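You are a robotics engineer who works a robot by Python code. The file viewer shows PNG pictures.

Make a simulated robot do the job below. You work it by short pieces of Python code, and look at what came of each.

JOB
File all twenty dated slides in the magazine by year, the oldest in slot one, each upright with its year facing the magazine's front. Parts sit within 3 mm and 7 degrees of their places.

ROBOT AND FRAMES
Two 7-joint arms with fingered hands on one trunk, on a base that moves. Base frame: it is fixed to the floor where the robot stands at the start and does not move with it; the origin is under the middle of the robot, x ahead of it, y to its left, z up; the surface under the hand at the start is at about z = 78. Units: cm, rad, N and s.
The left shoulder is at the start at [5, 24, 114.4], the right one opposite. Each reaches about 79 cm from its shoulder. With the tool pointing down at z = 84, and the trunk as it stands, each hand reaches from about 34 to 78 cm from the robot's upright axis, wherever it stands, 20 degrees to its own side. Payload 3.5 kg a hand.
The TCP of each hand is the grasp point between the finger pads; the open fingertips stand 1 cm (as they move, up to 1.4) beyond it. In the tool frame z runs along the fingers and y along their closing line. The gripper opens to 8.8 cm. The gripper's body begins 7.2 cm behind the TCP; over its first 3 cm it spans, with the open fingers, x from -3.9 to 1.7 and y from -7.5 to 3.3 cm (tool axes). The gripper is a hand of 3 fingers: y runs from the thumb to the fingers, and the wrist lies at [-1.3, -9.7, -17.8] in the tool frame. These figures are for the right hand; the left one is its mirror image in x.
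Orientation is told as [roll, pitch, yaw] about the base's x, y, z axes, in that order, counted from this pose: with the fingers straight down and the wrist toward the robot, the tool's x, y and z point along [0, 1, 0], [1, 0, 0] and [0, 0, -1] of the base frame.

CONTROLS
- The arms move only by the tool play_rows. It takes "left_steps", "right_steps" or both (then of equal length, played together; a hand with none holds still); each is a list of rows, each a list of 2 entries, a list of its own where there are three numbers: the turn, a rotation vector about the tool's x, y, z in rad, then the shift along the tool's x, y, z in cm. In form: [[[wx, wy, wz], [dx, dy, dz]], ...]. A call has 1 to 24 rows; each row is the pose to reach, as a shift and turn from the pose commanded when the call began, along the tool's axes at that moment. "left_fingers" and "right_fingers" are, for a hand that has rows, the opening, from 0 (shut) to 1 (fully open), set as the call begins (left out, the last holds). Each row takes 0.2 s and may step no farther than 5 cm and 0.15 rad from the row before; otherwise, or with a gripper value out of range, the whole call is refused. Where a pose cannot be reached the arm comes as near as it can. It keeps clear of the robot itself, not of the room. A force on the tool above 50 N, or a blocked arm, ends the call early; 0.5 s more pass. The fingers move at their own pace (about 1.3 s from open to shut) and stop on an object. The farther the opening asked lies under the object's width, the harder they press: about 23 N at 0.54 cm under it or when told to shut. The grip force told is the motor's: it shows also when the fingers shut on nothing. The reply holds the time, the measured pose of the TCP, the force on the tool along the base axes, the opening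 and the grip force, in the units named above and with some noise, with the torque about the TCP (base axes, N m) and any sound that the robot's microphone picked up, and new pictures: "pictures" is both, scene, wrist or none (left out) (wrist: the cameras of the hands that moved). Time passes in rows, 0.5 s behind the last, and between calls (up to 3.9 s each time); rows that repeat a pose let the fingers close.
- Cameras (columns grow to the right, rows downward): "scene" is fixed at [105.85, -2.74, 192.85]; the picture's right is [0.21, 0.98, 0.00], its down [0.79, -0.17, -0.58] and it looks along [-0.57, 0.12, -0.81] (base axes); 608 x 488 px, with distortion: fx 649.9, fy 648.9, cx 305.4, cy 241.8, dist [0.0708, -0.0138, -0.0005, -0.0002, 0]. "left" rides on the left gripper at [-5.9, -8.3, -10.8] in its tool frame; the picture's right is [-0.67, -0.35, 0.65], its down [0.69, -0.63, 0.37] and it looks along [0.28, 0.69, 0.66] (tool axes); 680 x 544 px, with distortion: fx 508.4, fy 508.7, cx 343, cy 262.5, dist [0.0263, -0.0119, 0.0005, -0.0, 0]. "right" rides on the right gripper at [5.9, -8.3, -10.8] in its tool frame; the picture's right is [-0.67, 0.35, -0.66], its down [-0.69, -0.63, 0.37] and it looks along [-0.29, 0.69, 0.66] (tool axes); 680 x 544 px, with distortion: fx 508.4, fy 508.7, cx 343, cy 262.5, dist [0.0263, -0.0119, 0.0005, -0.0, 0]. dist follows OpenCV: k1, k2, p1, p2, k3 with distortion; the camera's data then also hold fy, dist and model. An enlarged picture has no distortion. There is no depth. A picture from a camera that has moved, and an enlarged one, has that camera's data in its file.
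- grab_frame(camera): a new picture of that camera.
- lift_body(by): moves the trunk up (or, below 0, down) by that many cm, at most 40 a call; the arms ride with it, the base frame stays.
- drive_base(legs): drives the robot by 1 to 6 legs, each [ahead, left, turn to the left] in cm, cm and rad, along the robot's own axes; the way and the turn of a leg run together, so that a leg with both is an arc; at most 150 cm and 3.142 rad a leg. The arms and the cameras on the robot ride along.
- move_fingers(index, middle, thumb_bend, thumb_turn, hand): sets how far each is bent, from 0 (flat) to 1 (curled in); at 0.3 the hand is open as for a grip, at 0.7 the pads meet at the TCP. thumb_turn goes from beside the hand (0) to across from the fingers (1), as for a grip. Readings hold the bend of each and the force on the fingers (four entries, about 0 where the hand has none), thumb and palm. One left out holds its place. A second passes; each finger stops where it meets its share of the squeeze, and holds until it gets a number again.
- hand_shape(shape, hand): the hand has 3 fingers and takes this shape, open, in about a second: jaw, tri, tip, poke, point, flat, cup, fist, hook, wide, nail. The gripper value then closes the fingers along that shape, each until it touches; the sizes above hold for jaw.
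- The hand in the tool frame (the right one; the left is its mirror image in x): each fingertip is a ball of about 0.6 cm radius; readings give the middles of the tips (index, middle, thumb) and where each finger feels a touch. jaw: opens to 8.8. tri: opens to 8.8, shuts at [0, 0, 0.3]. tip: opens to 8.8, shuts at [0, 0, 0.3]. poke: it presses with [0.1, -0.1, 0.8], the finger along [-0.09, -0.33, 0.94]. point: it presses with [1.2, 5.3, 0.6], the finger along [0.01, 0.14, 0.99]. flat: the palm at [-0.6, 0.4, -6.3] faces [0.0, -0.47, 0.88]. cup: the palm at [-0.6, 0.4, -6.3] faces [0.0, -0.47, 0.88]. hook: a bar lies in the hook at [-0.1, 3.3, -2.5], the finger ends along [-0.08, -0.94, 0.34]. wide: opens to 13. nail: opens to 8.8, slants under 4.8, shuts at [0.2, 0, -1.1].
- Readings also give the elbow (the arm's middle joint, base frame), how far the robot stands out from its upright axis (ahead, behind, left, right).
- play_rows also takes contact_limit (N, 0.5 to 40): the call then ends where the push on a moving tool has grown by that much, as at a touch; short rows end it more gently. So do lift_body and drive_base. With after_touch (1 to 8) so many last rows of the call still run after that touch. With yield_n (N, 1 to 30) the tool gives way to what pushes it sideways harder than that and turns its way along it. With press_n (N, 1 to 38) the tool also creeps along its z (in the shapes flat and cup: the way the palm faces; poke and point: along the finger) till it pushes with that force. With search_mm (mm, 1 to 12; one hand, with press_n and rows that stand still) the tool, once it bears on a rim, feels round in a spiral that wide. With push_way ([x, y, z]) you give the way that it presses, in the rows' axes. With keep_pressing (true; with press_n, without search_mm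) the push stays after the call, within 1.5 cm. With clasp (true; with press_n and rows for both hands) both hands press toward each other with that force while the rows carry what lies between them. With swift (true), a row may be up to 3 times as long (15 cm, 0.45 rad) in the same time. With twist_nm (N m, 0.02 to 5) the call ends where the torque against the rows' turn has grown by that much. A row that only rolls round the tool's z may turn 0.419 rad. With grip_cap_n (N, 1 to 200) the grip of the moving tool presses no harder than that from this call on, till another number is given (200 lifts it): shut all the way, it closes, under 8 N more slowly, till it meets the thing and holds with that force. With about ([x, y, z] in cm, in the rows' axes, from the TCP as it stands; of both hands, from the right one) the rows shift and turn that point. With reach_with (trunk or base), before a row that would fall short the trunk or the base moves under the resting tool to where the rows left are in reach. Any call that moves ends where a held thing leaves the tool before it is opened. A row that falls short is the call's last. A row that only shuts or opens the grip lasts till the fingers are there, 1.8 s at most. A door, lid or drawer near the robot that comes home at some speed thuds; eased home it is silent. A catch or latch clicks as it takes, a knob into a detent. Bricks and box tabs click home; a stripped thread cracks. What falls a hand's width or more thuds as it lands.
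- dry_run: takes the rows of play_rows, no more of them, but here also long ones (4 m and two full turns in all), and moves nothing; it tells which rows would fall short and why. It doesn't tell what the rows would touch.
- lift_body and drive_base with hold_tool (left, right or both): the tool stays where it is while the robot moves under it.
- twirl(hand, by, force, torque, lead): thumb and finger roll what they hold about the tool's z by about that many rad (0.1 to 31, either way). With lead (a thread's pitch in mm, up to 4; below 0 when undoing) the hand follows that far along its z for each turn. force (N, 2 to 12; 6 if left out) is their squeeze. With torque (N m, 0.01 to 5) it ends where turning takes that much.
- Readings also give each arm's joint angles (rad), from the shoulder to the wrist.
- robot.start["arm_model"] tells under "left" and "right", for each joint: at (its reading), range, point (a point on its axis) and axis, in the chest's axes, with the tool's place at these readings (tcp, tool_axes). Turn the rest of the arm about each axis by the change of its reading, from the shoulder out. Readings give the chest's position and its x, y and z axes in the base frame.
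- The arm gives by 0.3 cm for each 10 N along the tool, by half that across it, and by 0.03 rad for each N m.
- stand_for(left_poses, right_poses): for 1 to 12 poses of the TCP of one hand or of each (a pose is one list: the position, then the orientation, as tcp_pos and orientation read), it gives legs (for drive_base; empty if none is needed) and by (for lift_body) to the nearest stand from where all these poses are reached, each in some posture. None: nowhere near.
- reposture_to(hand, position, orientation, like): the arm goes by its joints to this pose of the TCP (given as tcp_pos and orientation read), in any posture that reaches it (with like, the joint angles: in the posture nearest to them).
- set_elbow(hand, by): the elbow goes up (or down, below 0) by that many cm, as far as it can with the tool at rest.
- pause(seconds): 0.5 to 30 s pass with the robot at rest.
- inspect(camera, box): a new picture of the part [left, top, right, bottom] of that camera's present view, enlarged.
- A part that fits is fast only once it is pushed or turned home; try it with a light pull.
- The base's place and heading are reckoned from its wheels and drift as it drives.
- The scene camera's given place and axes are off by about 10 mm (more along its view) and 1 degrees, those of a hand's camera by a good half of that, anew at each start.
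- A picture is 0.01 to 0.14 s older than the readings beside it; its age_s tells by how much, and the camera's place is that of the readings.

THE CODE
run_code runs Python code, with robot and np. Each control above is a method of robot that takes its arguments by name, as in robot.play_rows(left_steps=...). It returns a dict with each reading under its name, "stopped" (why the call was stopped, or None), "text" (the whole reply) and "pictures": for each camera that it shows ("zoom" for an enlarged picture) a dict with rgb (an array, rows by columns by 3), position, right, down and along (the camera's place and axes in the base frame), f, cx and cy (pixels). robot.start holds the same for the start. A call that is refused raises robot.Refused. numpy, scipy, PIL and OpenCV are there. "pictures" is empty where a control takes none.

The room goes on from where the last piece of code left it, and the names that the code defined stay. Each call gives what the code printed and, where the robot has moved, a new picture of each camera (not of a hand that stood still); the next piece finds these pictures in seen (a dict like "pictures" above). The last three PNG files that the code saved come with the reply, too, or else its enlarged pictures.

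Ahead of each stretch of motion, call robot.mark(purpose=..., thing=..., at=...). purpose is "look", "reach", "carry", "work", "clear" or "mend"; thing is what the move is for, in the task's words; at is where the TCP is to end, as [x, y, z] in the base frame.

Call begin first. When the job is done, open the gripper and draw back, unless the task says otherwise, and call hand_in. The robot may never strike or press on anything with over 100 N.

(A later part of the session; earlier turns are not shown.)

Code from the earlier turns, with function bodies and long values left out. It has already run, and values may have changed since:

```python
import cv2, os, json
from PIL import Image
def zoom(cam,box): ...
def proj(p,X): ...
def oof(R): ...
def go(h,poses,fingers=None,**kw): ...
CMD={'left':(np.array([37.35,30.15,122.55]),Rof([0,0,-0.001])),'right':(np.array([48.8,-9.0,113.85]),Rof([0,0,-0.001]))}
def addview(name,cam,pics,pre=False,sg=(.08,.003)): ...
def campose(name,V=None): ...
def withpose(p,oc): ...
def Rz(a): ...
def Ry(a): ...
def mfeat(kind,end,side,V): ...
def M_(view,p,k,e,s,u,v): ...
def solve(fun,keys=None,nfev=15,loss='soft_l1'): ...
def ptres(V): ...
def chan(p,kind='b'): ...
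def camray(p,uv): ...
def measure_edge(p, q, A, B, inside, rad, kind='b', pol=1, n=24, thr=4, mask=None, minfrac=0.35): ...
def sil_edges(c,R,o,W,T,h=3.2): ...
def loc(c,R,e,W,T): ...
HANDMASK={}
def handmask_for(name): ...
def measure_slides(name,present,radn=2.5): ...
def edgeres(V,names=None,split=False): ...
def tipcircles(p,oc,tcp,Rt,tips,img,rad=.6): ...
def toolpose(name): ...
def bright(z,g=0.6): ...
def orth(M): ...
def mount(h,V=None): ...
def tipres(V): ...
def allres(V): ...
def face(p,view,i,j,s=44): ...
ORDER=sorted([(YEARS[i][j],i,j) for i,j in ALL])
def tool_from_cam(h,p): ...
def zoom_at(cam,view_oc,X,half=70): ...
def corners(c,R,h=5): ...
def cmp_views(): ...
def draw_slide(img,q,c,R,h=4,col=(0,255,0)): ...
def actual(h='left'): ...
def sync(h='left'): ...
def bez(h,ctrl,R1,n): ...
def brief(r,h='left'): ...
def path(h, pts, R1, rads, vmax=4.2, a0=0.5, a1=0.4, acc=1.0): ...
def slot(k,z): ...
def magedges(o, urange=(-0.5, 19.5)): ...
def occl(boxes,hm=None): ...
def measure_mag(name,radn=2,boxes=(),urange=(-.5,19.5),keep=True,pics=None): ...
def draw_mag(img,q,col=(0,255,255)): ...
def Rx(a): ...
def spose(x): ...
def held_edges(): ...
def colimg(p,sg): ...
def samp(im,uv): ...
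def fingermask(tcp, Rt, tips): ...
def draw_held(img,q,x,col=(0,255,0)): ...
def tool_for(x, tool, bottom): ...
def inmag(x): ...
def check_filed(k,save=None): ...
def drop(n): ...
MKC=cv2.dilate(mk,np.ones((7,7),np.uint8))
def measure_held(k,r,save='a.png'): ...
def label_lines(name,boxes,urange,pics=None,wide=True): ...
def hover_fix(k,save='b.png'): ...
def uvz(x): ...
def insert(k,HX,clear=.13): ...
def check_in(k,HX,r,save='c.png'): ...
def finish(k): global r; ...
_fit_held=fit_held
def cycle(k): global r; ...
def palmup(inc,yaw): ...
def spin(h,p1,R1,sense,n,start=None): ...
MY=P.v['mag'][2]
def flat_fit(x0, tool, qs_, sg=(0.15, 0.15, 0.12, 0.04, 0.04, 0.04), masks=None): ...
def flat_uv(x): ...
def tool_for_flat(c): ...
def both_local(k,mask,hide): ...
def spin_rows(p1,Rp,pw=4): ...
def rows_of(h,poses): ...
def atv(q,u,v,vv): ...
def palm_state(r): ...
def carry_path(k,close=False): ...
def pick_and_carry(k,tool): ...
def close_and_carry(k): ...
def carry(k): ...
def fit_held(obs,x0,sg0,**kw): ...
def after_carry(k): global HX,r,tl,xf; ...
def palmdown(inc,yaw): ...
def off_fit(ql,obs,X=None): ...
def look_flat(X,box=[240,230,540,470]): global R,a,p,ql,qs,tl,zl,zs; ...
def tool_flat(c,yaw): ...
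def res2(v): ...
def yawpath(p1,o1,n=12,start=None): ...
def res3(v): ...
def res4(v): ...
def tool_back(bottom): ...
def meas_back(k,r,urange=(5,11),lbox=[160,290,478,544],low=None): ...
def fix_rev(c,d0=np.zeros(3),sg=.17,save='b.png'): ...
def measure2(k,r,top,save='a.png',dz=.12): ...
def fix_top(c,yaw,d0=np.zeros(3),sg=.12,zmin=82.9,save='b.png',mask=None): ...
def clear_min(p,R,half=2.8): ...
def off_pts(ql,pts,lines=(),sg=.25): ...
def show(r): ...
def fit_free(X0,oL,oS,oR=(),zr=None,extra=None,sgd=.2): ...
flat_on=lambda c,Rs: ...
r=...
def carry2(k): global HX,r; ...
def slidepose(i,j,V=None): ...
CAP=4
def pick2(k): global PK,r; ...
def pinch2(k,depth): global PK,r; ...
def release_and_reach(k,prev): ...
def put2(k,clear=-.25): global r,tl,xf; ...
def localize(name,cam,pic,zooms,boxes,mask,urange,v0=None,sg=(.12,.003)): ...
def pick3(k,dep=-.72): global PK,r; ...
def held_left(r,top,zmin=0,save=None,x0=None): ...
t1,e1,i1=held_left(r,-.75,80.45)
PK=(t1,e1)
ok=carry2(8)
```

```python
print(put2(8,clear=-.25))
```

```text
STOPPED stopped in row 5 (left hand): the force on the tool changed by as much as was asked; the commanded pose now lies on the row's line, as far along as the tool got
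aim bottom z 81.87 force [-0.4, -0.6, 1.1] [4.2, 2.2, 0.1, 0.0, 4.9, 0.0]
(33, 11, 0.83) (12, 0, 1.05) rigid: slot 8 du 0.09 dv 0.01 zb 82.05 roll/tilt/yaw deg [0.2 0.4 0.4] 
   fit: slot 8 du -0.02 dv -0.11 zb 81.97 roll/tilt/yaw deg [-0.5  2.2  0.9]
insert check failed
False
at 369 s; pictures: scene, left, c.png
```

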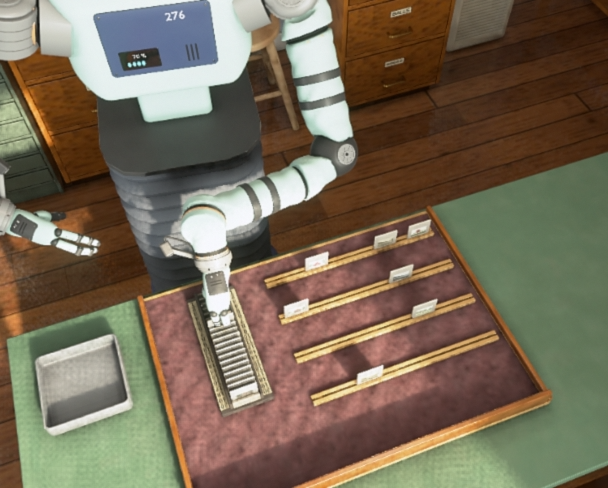

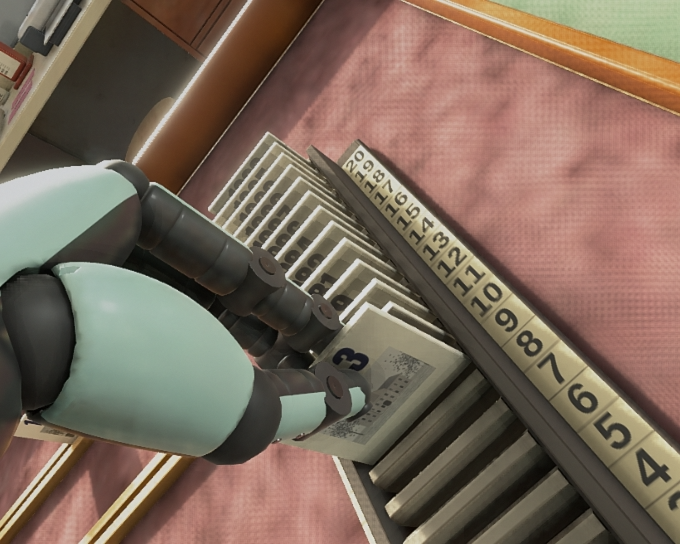

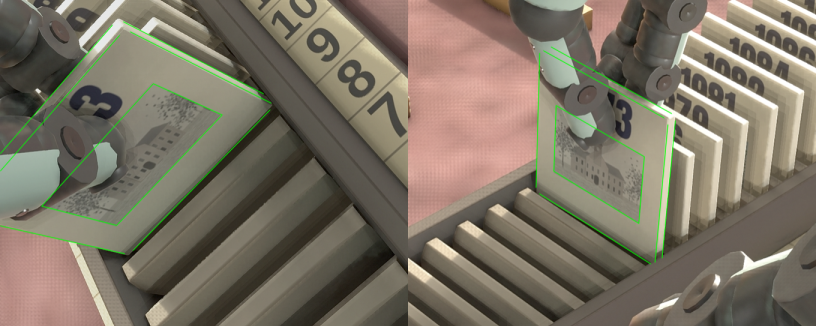

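```python
z1=zoom('left',[320,300,600,524]);z2=zoom_at('right',campose('R6'),corners(slot(8,86.5),Rz(MY),6))
Image.fromarray(np.hstack([bright(z1,.75),cv2.resize(bright(z2,.75),(680,544))])).save('a.png');print(r['left_fingertips'],[l for l in r['text'].split('\n') if 'touch' in l])
```

```text
Traceback (most recent call last):
  File "code192", line 2, in <module>
    Image.fromarray(np.hstack([bright(z1,.75),cv2.resize(bright(z2,.75),(680,544))])).save('a.png');print(r['left_fingertips'],[l for l in r['text'].split('\n') if 'touch' in l])
                    ~~~~~~~~~^^^^^^^^^^^^^^^^^^^^^^^^^^^^^^^^^^^^^^^^^^^^^^^^^^^^^^^
ValueError: all the input array dimensions except for the concatenation axis must match exactly, but along dimension 0, the array at index 0 has size 545 and the array at index 1 has size 544
at 369 s; pictures: 1108_zoom.png, 1109_zoom.png
```

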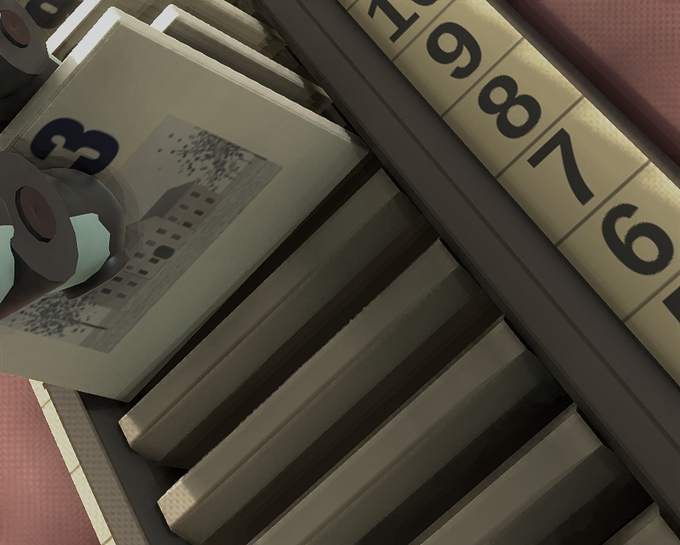

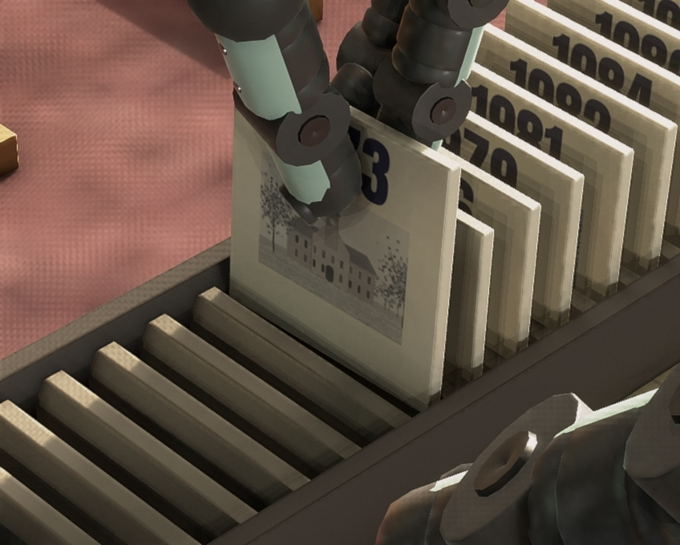

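```python
print(finish(8))
```

```text
t 372.9 None elbow [24.77, 31.72, 110.26] q [0.733, 0.7, -0.827, 1.293, 0.805, -1.129, 1.208] []
SEATED 1973 slot 8 du 0.01 dv -0.03 zb 80.20 roll/tilt/yaw deg [-0.5  0.  -0.6]
True
at 373 s; pictures: scene, left, d.png
```

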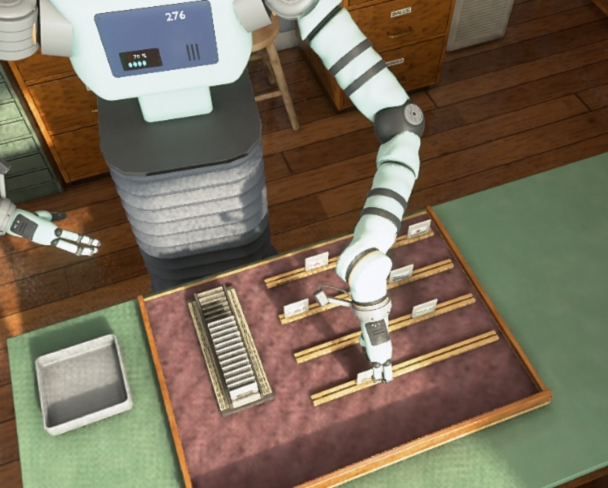

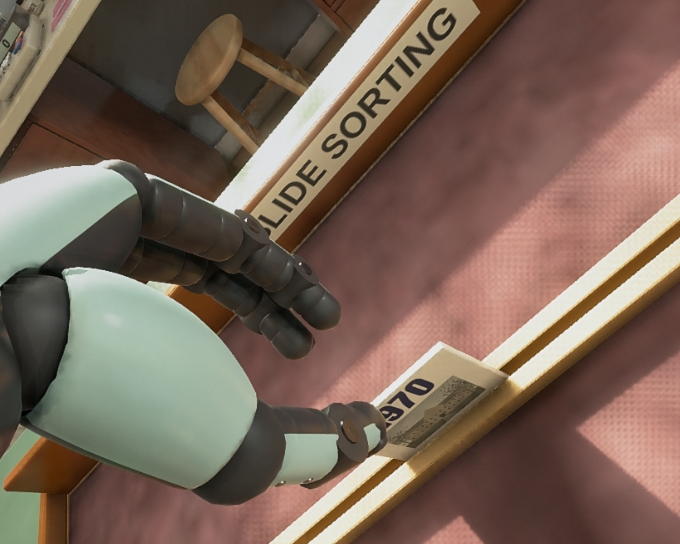

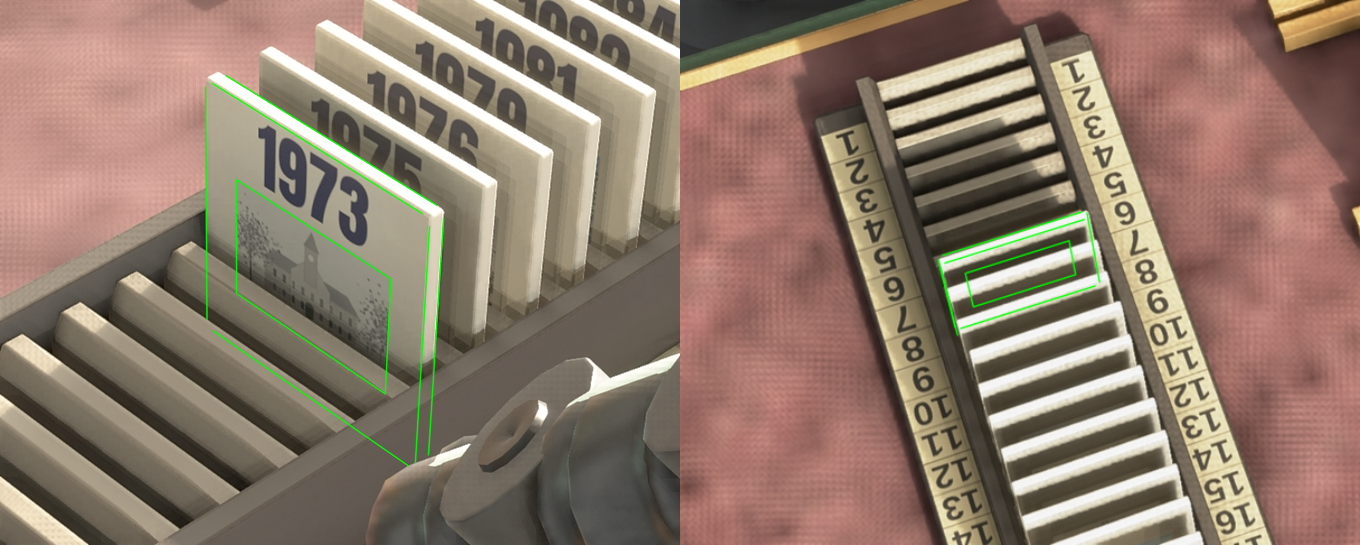

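```python
ok=pick3(7,-.64);print(ok,PK)
```

```text
d [-0.122  0.011  0.023] [([-0.12, 0.01, 0.02], 241), ([-0.12, 0.01, 0.02], 241), ([-0.12, 0.01, 0.02], 239)] tcp-slide [ 0.489 -0.007  2.343]
d [-0.189  0.005  0.038] [([-0.19, 0.01, 0.04], 185), ([-0.17, 0.02, 0.01], 180), ([-0.2, -0.0, 0.05], 183)] tcp-slide [ 0.035 -0.046 -0.653]
closed 376.7 [4.2, 2.2, 0.0, 0.1, 5.9, 0.0] [[-0.46, 0.26, 0.4], [0.98, 0.29, 0.46], [-0.06, -0.89, 0.34]] [0.03, 0.05, 0.4]
  held: top in tool [ 0.054 -0.266 -0.674] roll/tilt/yaw [-0.027 -0.008 -0.028] [(202, 3.52, -0.67, -0.01), (191, 3.51, -0.67, -0.01), (173, 3.48, -0.65, -0.01), (167, 3.35, -0.56, -0.01)]
lifted [3.7, 2.1, 0.1, 0.0, 5.8, 0.0] [-0.2, -0.5, 0.0]
  held: top in tool [ 0.055 -0.249 -0.588] roll/tilt/yaw [-0.001 -0.027  0.005] [(279, 3.98, -0.59, -0.03), (275, 3.98, -0.58, -0.03), (267, 3.98, -0.57, -0.03), (272, 3.97, -0.55, -0.03)]
True (array([ 0.055, -0.249, -0.588]), array([-0.001, -0.027,  0.005]))
at 378 s; pictures: scene, left, b.png, c.png
```

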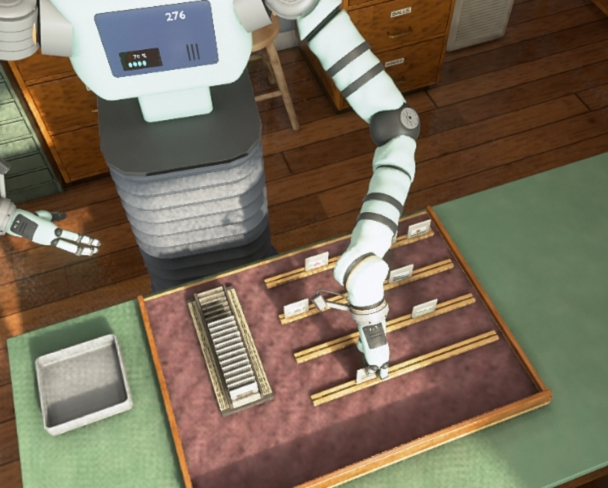

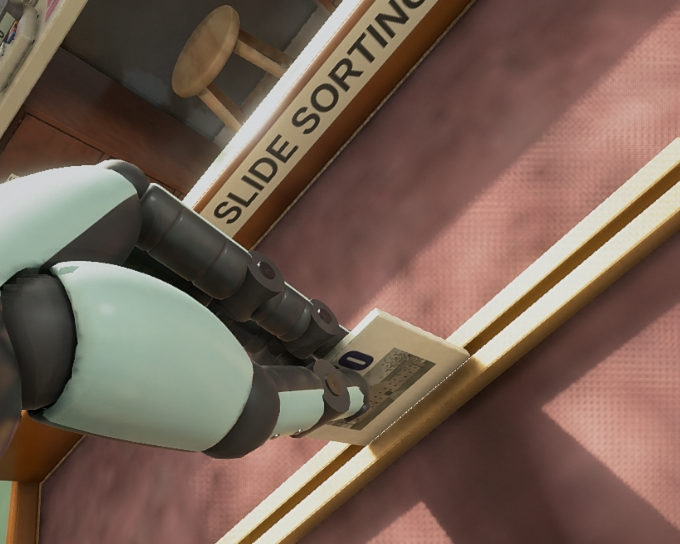

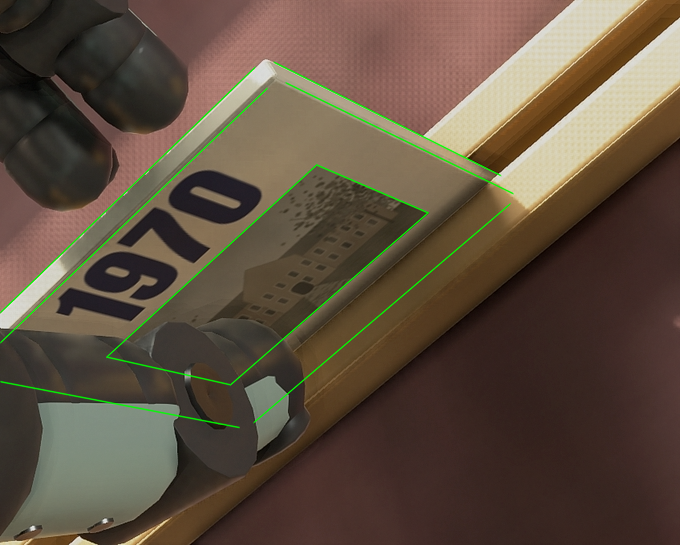

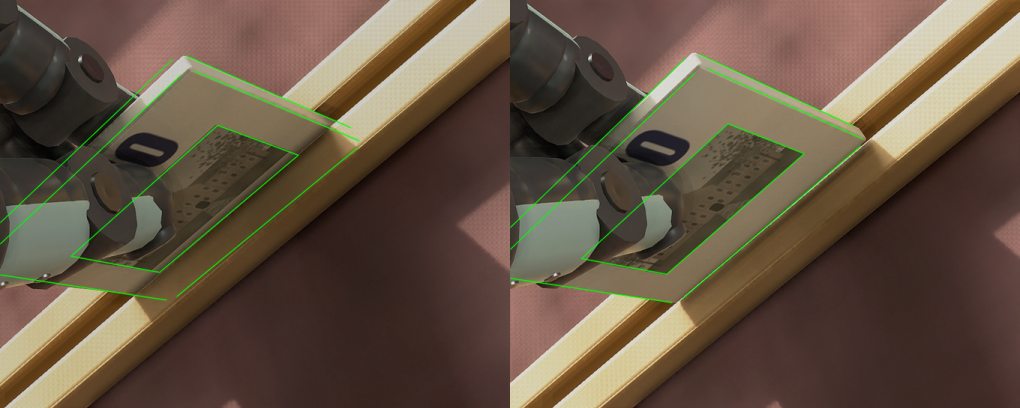

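```python
ok=carry2(7);print(ok)
```

```text
carried 20 rows at 2.4 [3.7, 2.0, 0.0, 0.0, 5.7, 0.0] elbow [23.0, 19.81, 103.4] q [0.648, 0.262, -1.042, 1.717, 0.695, -1.97, 1.984] []
  held: top in tool [ 0.045 -0.234 -0.602] roll/tilt/yaw [0.001 0.005 0.009] [(406, 4.05, -0.61, 0.0), (404, 4.05, -0.6, 0.01), (397, 4.05, -0.59, 0.01), (398, 4.05, -0.58, 0.01)]
edges (34, 11, 0.74) (13, 0, 0.98) vL [-0.075 -0.145 -0.15   0.013 -0.005  0.   ] top in tool [-0.004 -0.339 -0.808]
   854 slot 7 du 0.03 dv -0.29 zb 83.30 roll/tilt/yaw deg [ 0.2  1.3 -0.5]
   850 slot 7 du 0.03 dv -0.29 zb 83.30 roll/tilt/yaw deg [ 0.2  1.4 -0.5]
   850 slot 7 du 0.03 dv -0.29 zb 83.30 roll/tilt/yaw deg [ 0.2  1.3 -0.5]
   844 slot 7 du 0.03 dv -0.29 zb 83.30 roll/tilt/yaw deg [ 0.2  1.4 -0.5]
True
at 382 s; pictures: scene, left, a.png
```

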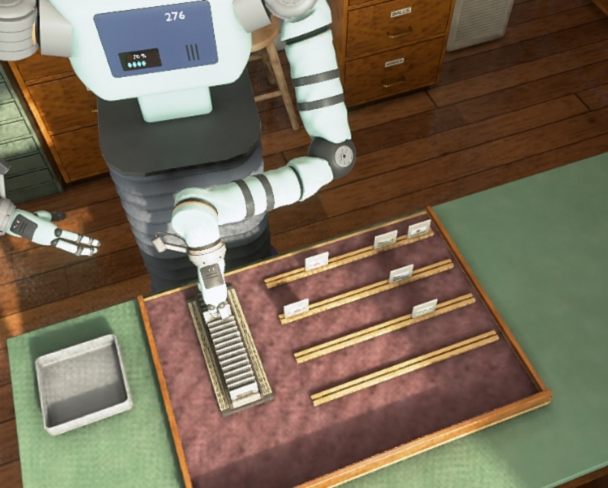

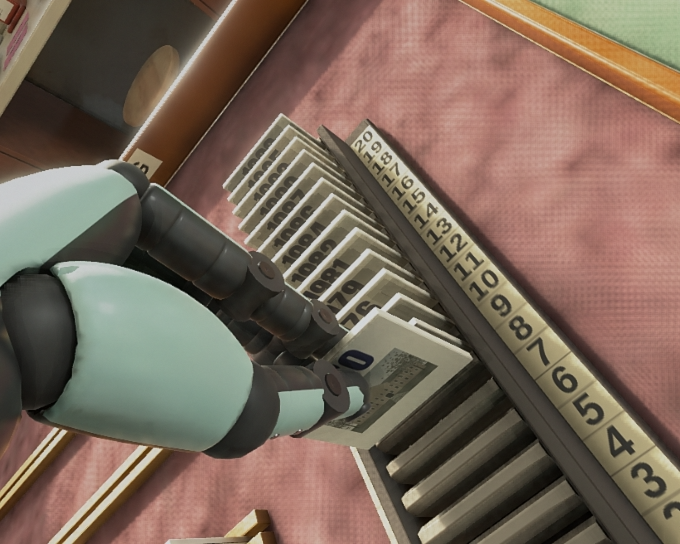

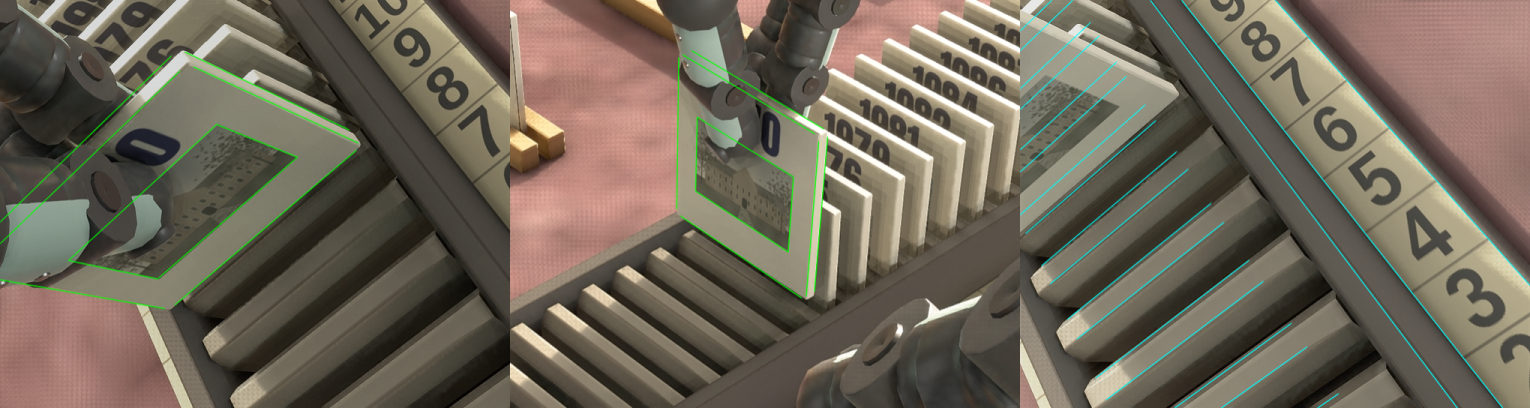

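```python
print(put2(7,clear=-.15))
```

```text
aim bottom z 81.9 force [0.3, 0.7, 1.0] [3.8, 1.9, 0.1, 0.1, 5.7, 0.1]
(32, 11, 0.69) (12, 0, 1.07) rigid: slot 7 du -0.01 dv 0.05 zb 82.00 roll/tilt/yaw deg [-0.1  0.2 -0.1] 
   fit: slot 7 du -0.01 dv -0.00 zb 81.93 roll/tilt/yaw deg [-1.   0.7 -0.1]
t 389.2 None elbow [3.62, 46.85, 126.55] q [-0.166, 1.642, -0.773, 2.077, 0.08, -0.597, 1.93] []
SEATED 1970 slot 7 du 0.04 dv -0.03 zb 80.17 roll/tilt/yaw deg [-0.5 -0.6 -0.5]
True
at 389 s; pictures: scene, left, c.png, d.png
```

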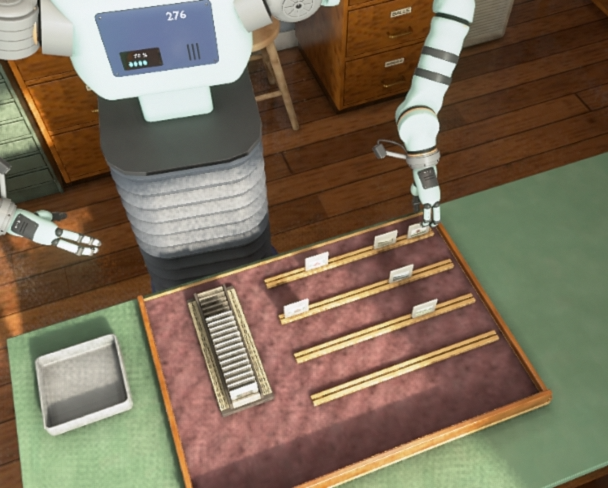

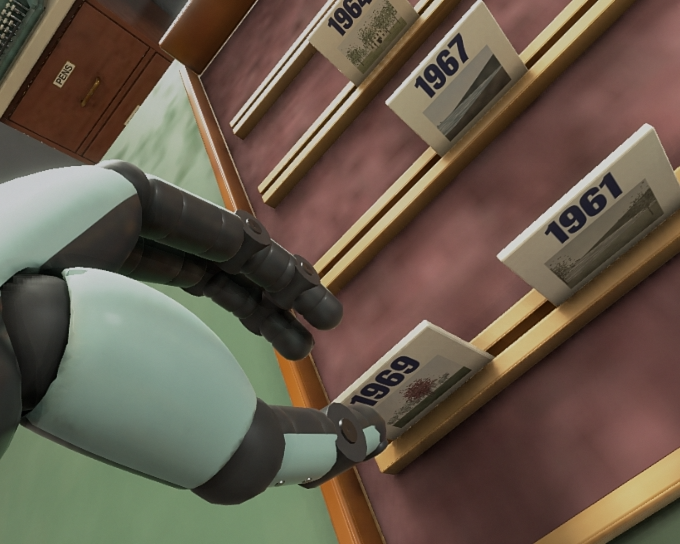

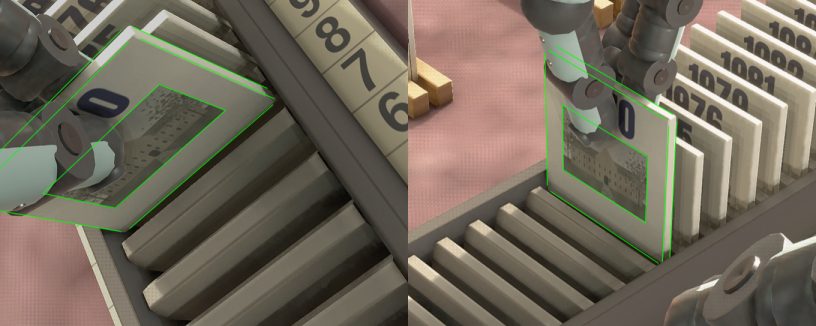

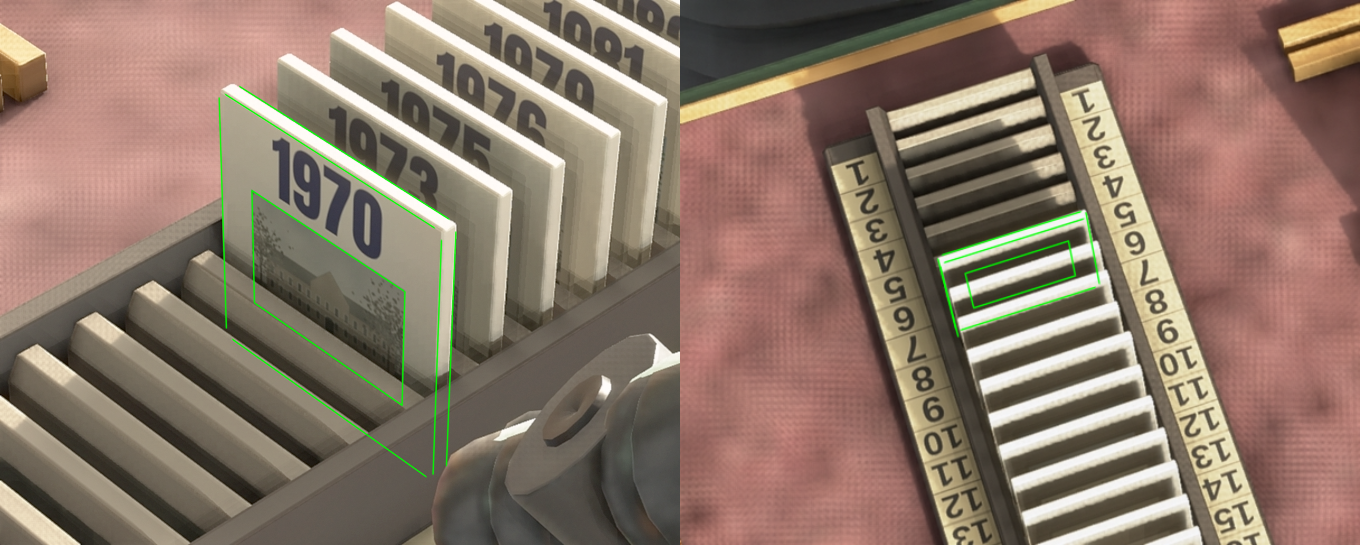

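```python
ok=pick3(6,-.68);print(ok,PK)
```

```text
d [-0.144 -0.019 -0.036] [([-0.14, -0.02, -0.04], 234), ([-0.14, -0.02, -0.04], 233), ([-0.15, -0.02, -0.03], 233)] tcp-slide [-0.269  0.081  2.024]
d [-0.24  -0.076 -0.117] [([-0.23, -0.07, -0.13], 207), ([-0.22, -0.06, -0.14], 202), ([-0.24, -0.08, -0.12], 208)] tcp-slide [ 0.026 -0.021 -0.671]
closed 392.6 [1.7, 2.0, 0.1, 0.0, 3.5, 0.1] [[-0.5, 0.6, 0.28], [0.85, 0.54, 0.25], [0.06, -0.69, 0.23]] [-0.2, 0.04, -0.16]
  held: top in tool [ 0.096 -0.022 -0.75 ] roll/tilt/yaw [-0.013  0.01   0.017] [(228, 3.76, -0.75, 0.01), (226, 3.75, -0.74, 0.01), (218, 3.74, -0.71, 0.01), (214, 3.74, -0.7, 0.01)]
lifted [2.0, 1.4, 0.1, 0.0, 3.4, 0.0] [0.8, -0.5, -0.1]
  held: top in tool [ 0.087  0.026 -0.772] roll/tilt/yaw [-0.017  0.045  0.061] [(415, 3.97, -0.79, 0.04), (415, 3.97, -0.78, 0.04), (412, 3.97, -0.77, 0.04), (405, 3.97, -0.76, 0.05)]
True (array([ 0.087,  0.026, -0.772]), array([-0.017,  0.045,  0.061]))
at 394 s; pictures: scene, left, b.png, c.png
```

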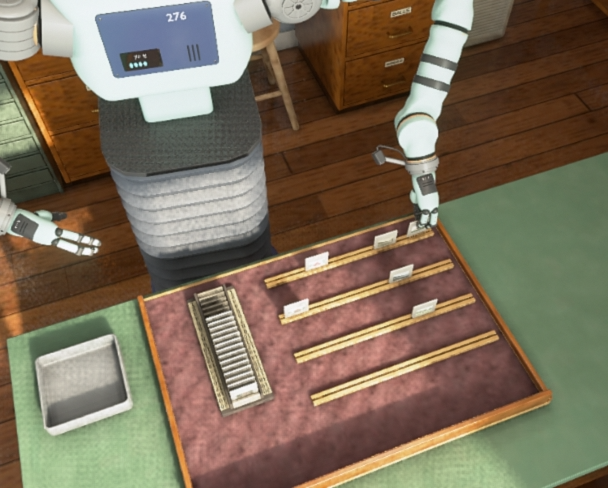

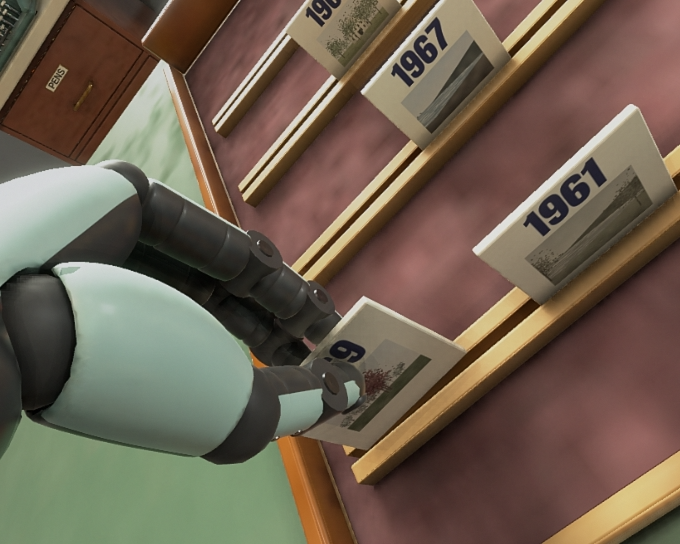

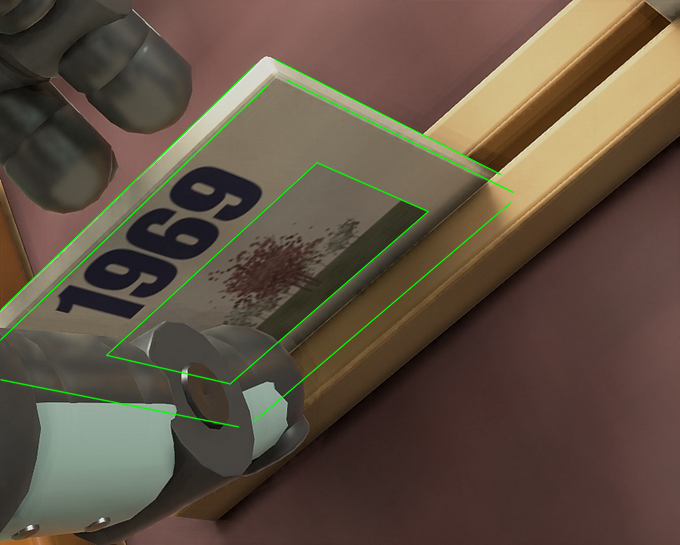

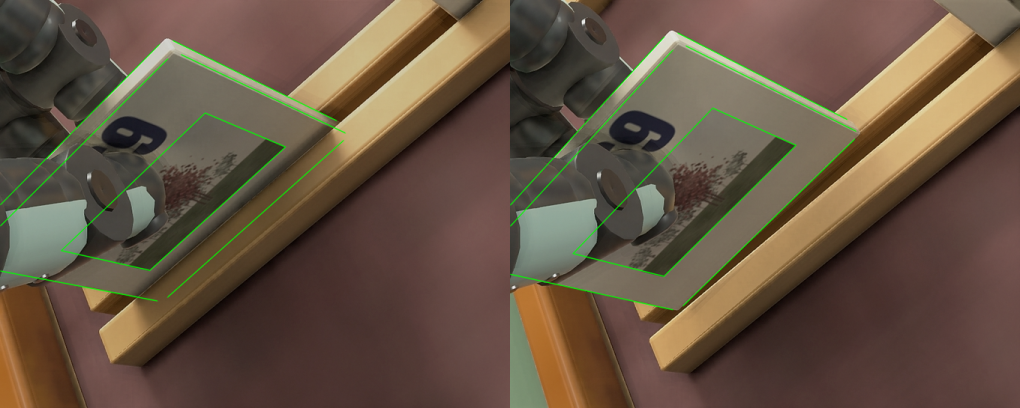

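```python
ok=carry2(6);print(ok)
```

```text
carried 24 rows at 3.0 [2.1, 1.7, 0.1, 0.0, 3.7, 0.1] elbow [22.55, 20.91, 102.87] q [0.627, 0.291, -1.124, 1.789, 0.604, -1.955, 2.002] []
  held: top in tool [ 0.151  0.008 -0.761] roll/tilt/yaw [-0.     0.053  0.099] [(387, 3.84, -0.77, 0.05), (385, 3.84, -0.76, 0.05), (381, 3.83, -0.75, 0.05), (380, 3.83, -0.74, 0.05)]
edges (36, 11, 0.76) (14, 0, 0.84) vL [ 0.06  -0.197 -0.037  0.014 -0.003 -0.   ] top in tool [ 0.135 -0.069 -0.847]
   786 slot 6 du -0.17 dv -0.18 zb 83.18 roll/tilt/yaw deg [ 0.2 -0.4  1.4]
   786 slot 6 du -0.16 dv -0.18 zb 83.18 roll/tilt/yaw deg [ 0.2 -0.3  1.4]
   785 slot 6 du -0.16 dv -0.18 zb 83.18 roll/tilt/yaw deg [ 0.3 -0.3  1.4]
   781 slot 6 du -0.16 dv -0.18 zb 83.18 roll/tilt/yaw deg [ 0.2 -0.3  1.4]
True
at 399 s; pictures: scene, left, a.png
```

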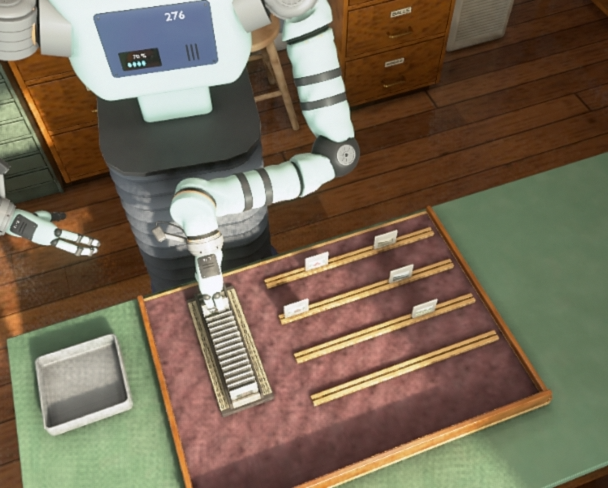

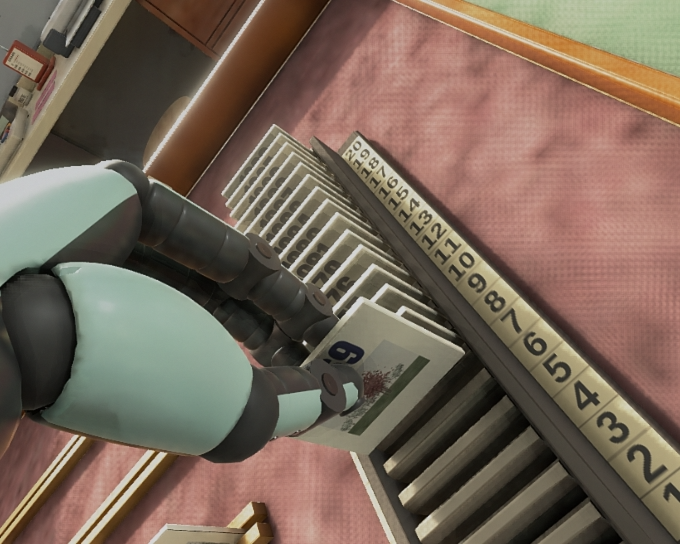

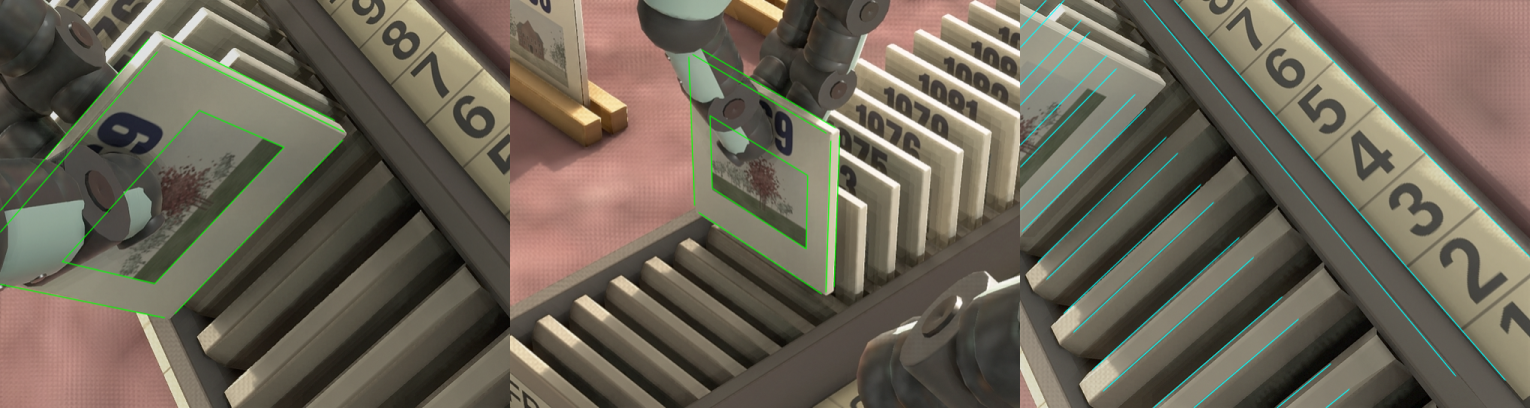

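```python
print(put2(6,clear=-.15))
```

```text
aim bottom z 81.78 force [-0.8, 0.4, 0.5] [2.1, 2.5, 0.0, 0.1, 3.8, 0.0]
(29, 10, 0.9) (12, 0, 0.94) rigid: slot 6 du -0.04 dv 0.09 zb 81.63 roll/tilt/yaw deg [0.1 0.7 0.1] 
   fit: slot 6 du -0.06 dv -0.01 zb 81.63 roll/tilt/yaw deg [-1.2  0.8 -0. ]
t 406.3 None elbow [9.75, 45.63, 119.89] q [0.267, 1.381, -0.915, 2.0, 0.538, -0.887, 1.621] []
SEATED 1969 slot 6 du 0.00 dv -0.02 zb 80.16 roll/tilt/yaw deg [-0.5 -0.2 -0.6]
True
at 406 s; pictures: scene, left, c.png, d.png
```

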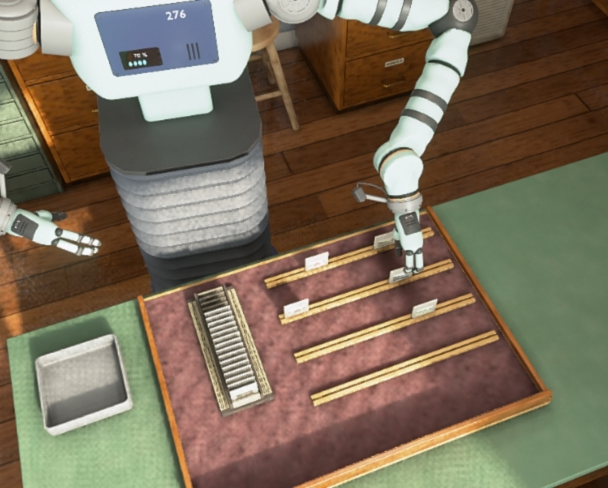

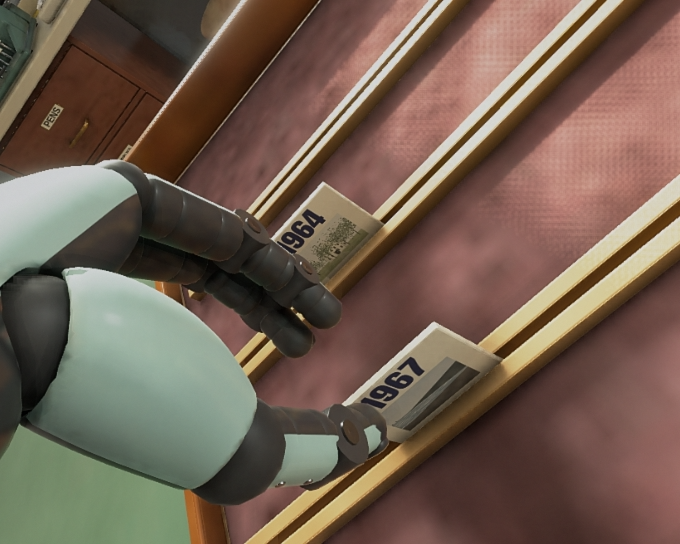

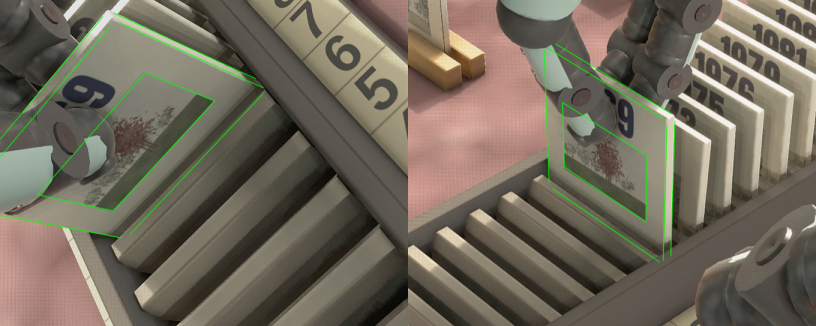

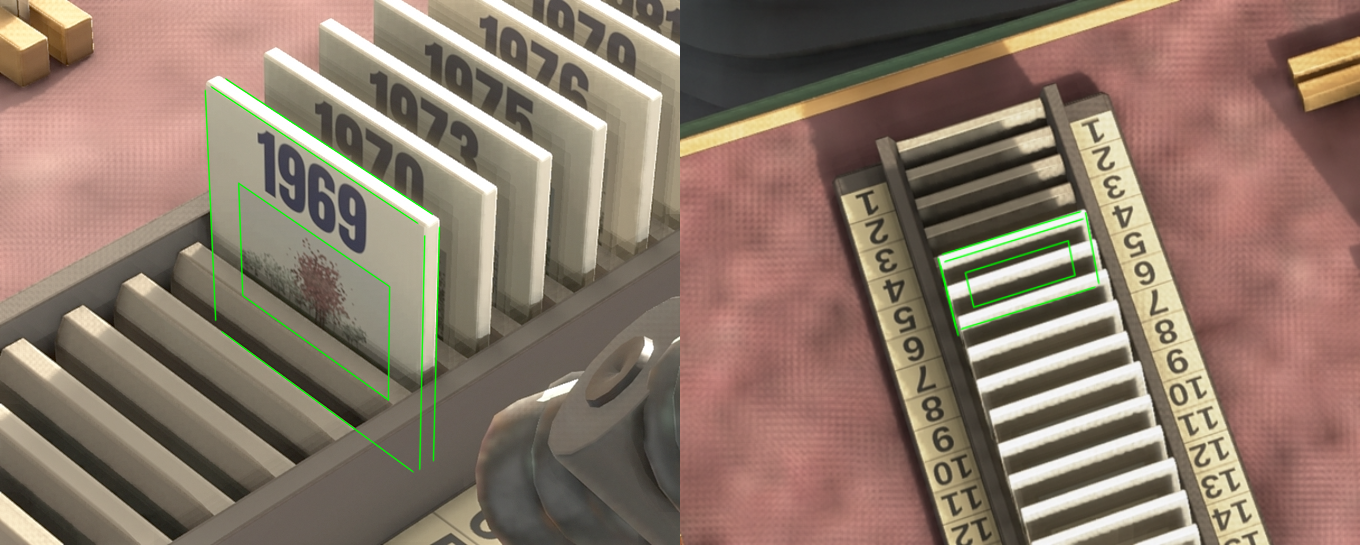

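```python
ok=pick3(5,-.68);print(ok,PK)
```

```text
d [-0.154 -0.153 -0.071] [([-0.15, -0.15, -0.07], 270), ([-0.15, -0.15, -0.08], 269), ([-0.15, -0.15, -0.07], 270)] tcp-slide [-0.134  0.23   2.227]
d [-0.242 -0.12  -0.07 ] [([-0.23, -0.11, -0.09], 215), ([-0.22, -0.1, -0.1], 211), ([-0.24, -0.12, -0.07], 215)] tcp-slide [ 0.092 -0.086 -0.516]
grasp pose off [ 0.092 -0.086 -0.516]
False (array([ 0.087,  0.026, -0.772]), array([-0.017,  0.045,  0.061]))
at 407 s; pictures: scene, left, b.png
```

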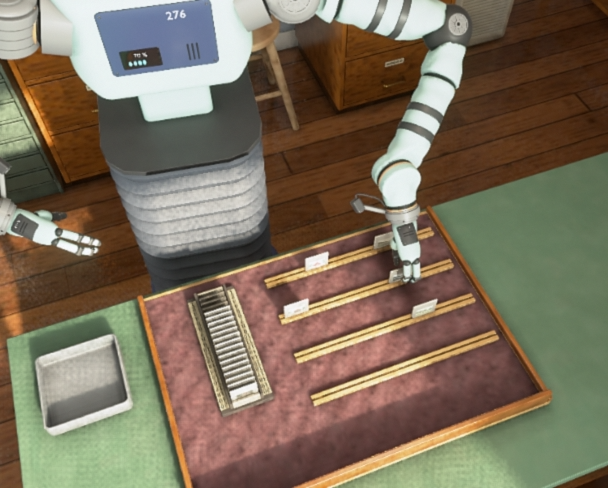

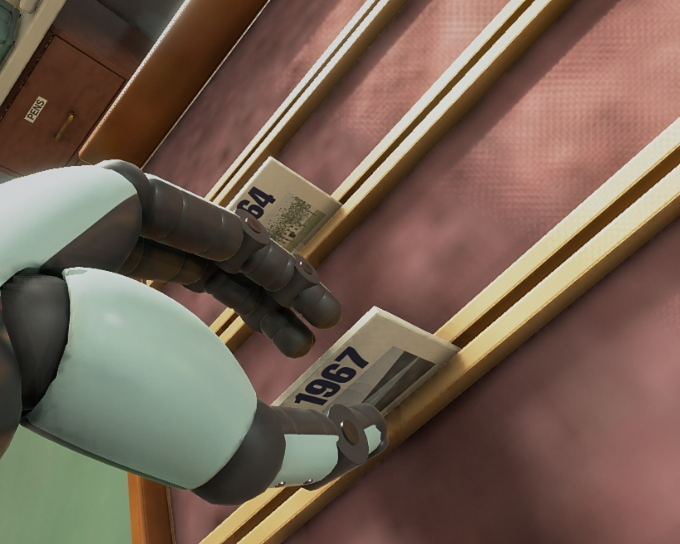

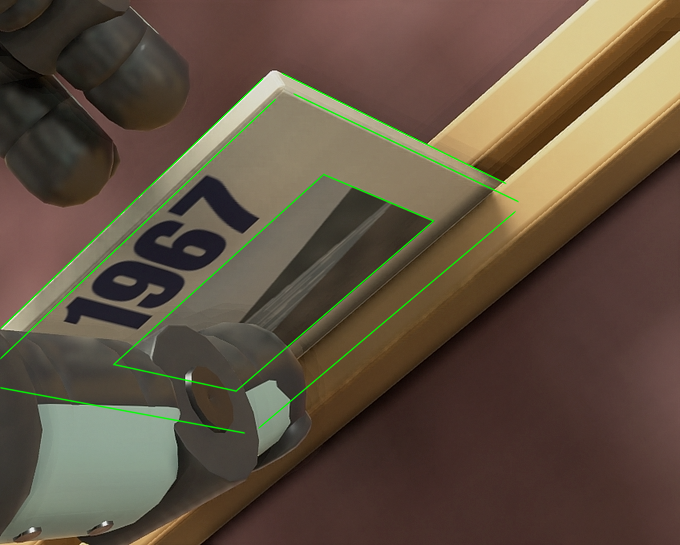

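```python
def pinch3(k,depth,shift=np.zeros(3)):
    global r,PK
    yr,i,j=ORDER[k-1];g=(CMD['left'][0]+shift,CMD['left'][1])
    r=go('left',[g]*(3 if np.any(shift) else 2),fingers=0.0,grip_cap_n=CAP);f=r['left_finger forces'];print('closed',r['t'],f,r['left_fingertips'],r.get('left_mean force'))
    if r['stopped'] or min(f[0],f[1])<.2 or f[4]<1.8:print('grip not confirmed');return False
    return lift3(k,depth)
def lift3(k,depth):
    global r,PK
    yr,i,j=ORDER[k-1]
    t0,e0,i0=held_left(r,depth,80.45)
    robot.mark(purpose='carry',thing=f'slide {yr} to slot {k}',at=slot(k,86.1).tolist())
    p0,Ra=CMD['left'];r=go('left',[(p0+[0,0,h],Ra) for h in (.3,.72,1.15)],contact_limit=3);f=r['left_finger forces'];print('lifted',f,r['left_contact_force'])
    t1,e1,i1=held_left(r,depth,80.45);Image.fromarray(np.hstack([i0,i1])).save('c.png');PK=(t1,e1)
    return bool(not r['stopped'] and min(f[0],f[1])>.25 and f[4]>1.8 and t1[2]<-.55 and t1[2]-t0[2]<.2)
ok=pinch3(5,-.7,np.array([0,0,-.18]));print(ok,PK)
```

```text
closed 408.5 [0.4, 0.1, 0.1, 0.1, 0.3, 0.1] [[-0.56, 0.61, 0.45], [0.81, 0.59, 0.41], [0.02, -0.88, 0.29]] [-0.02, -0.24, 0.05]
grip not confirmed
False (array([ 0.087,  0.026, -0.772]), array([-0.017,  0.045,  0.061]))
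at 408 s; pictures: scene, left
```

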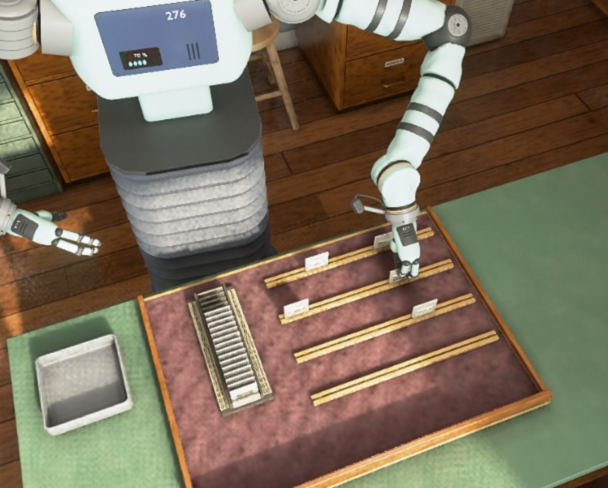

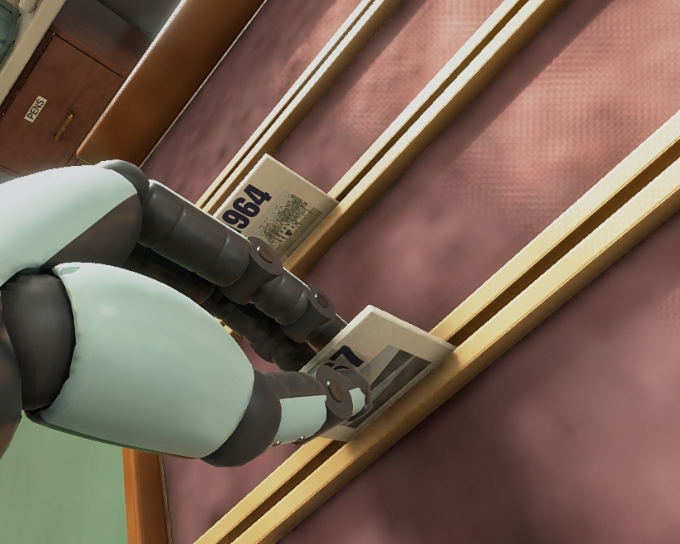

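```python
ok=pinch3(5,-.7);print(ok,PK)
```

```text
closed 409.1 [3.2, 1.8, 0.0, 0.1, 4.7, 0.0] [[-0.42, 0.43, 0.41], [0.88, 0.56, 0.46], [0.0, -0.72, 0.32]] [0.12, 0.3, 0.3]
  held: top in tool [ 0.136 -0.131 -0.698] roll/tilt/yaw [-0.003 -0.009 -0.007] [(175, 3.98, -0.7, -0.01), (171, 3.96, -0.67, -0.0), (171, 3.83, -0.6, 0.04), (171, 3.86, -0.57, 0.03)]
lifted [3.2, 1.7, 0.0, 0.0, 4.9, 0.1] [0.1, -0.1, 0.8]
  held: top in tool [ 0.15  -0.118 -0.704] roll/tilt/yaw [-0.001  0.005  0.004] [(310, 4.25, -0.7, 0.01), (297, 4.25, -0.7, 0.01), (290, 4.25, -0.68, 0.01), (289, 4.22, -0.64, 0.01)]
True (array([ 0.15 , -0.118, -0.704]), array([-0.001,  0.005,  0.004]))
at 410 s; pictures: scene, left, c.png
```

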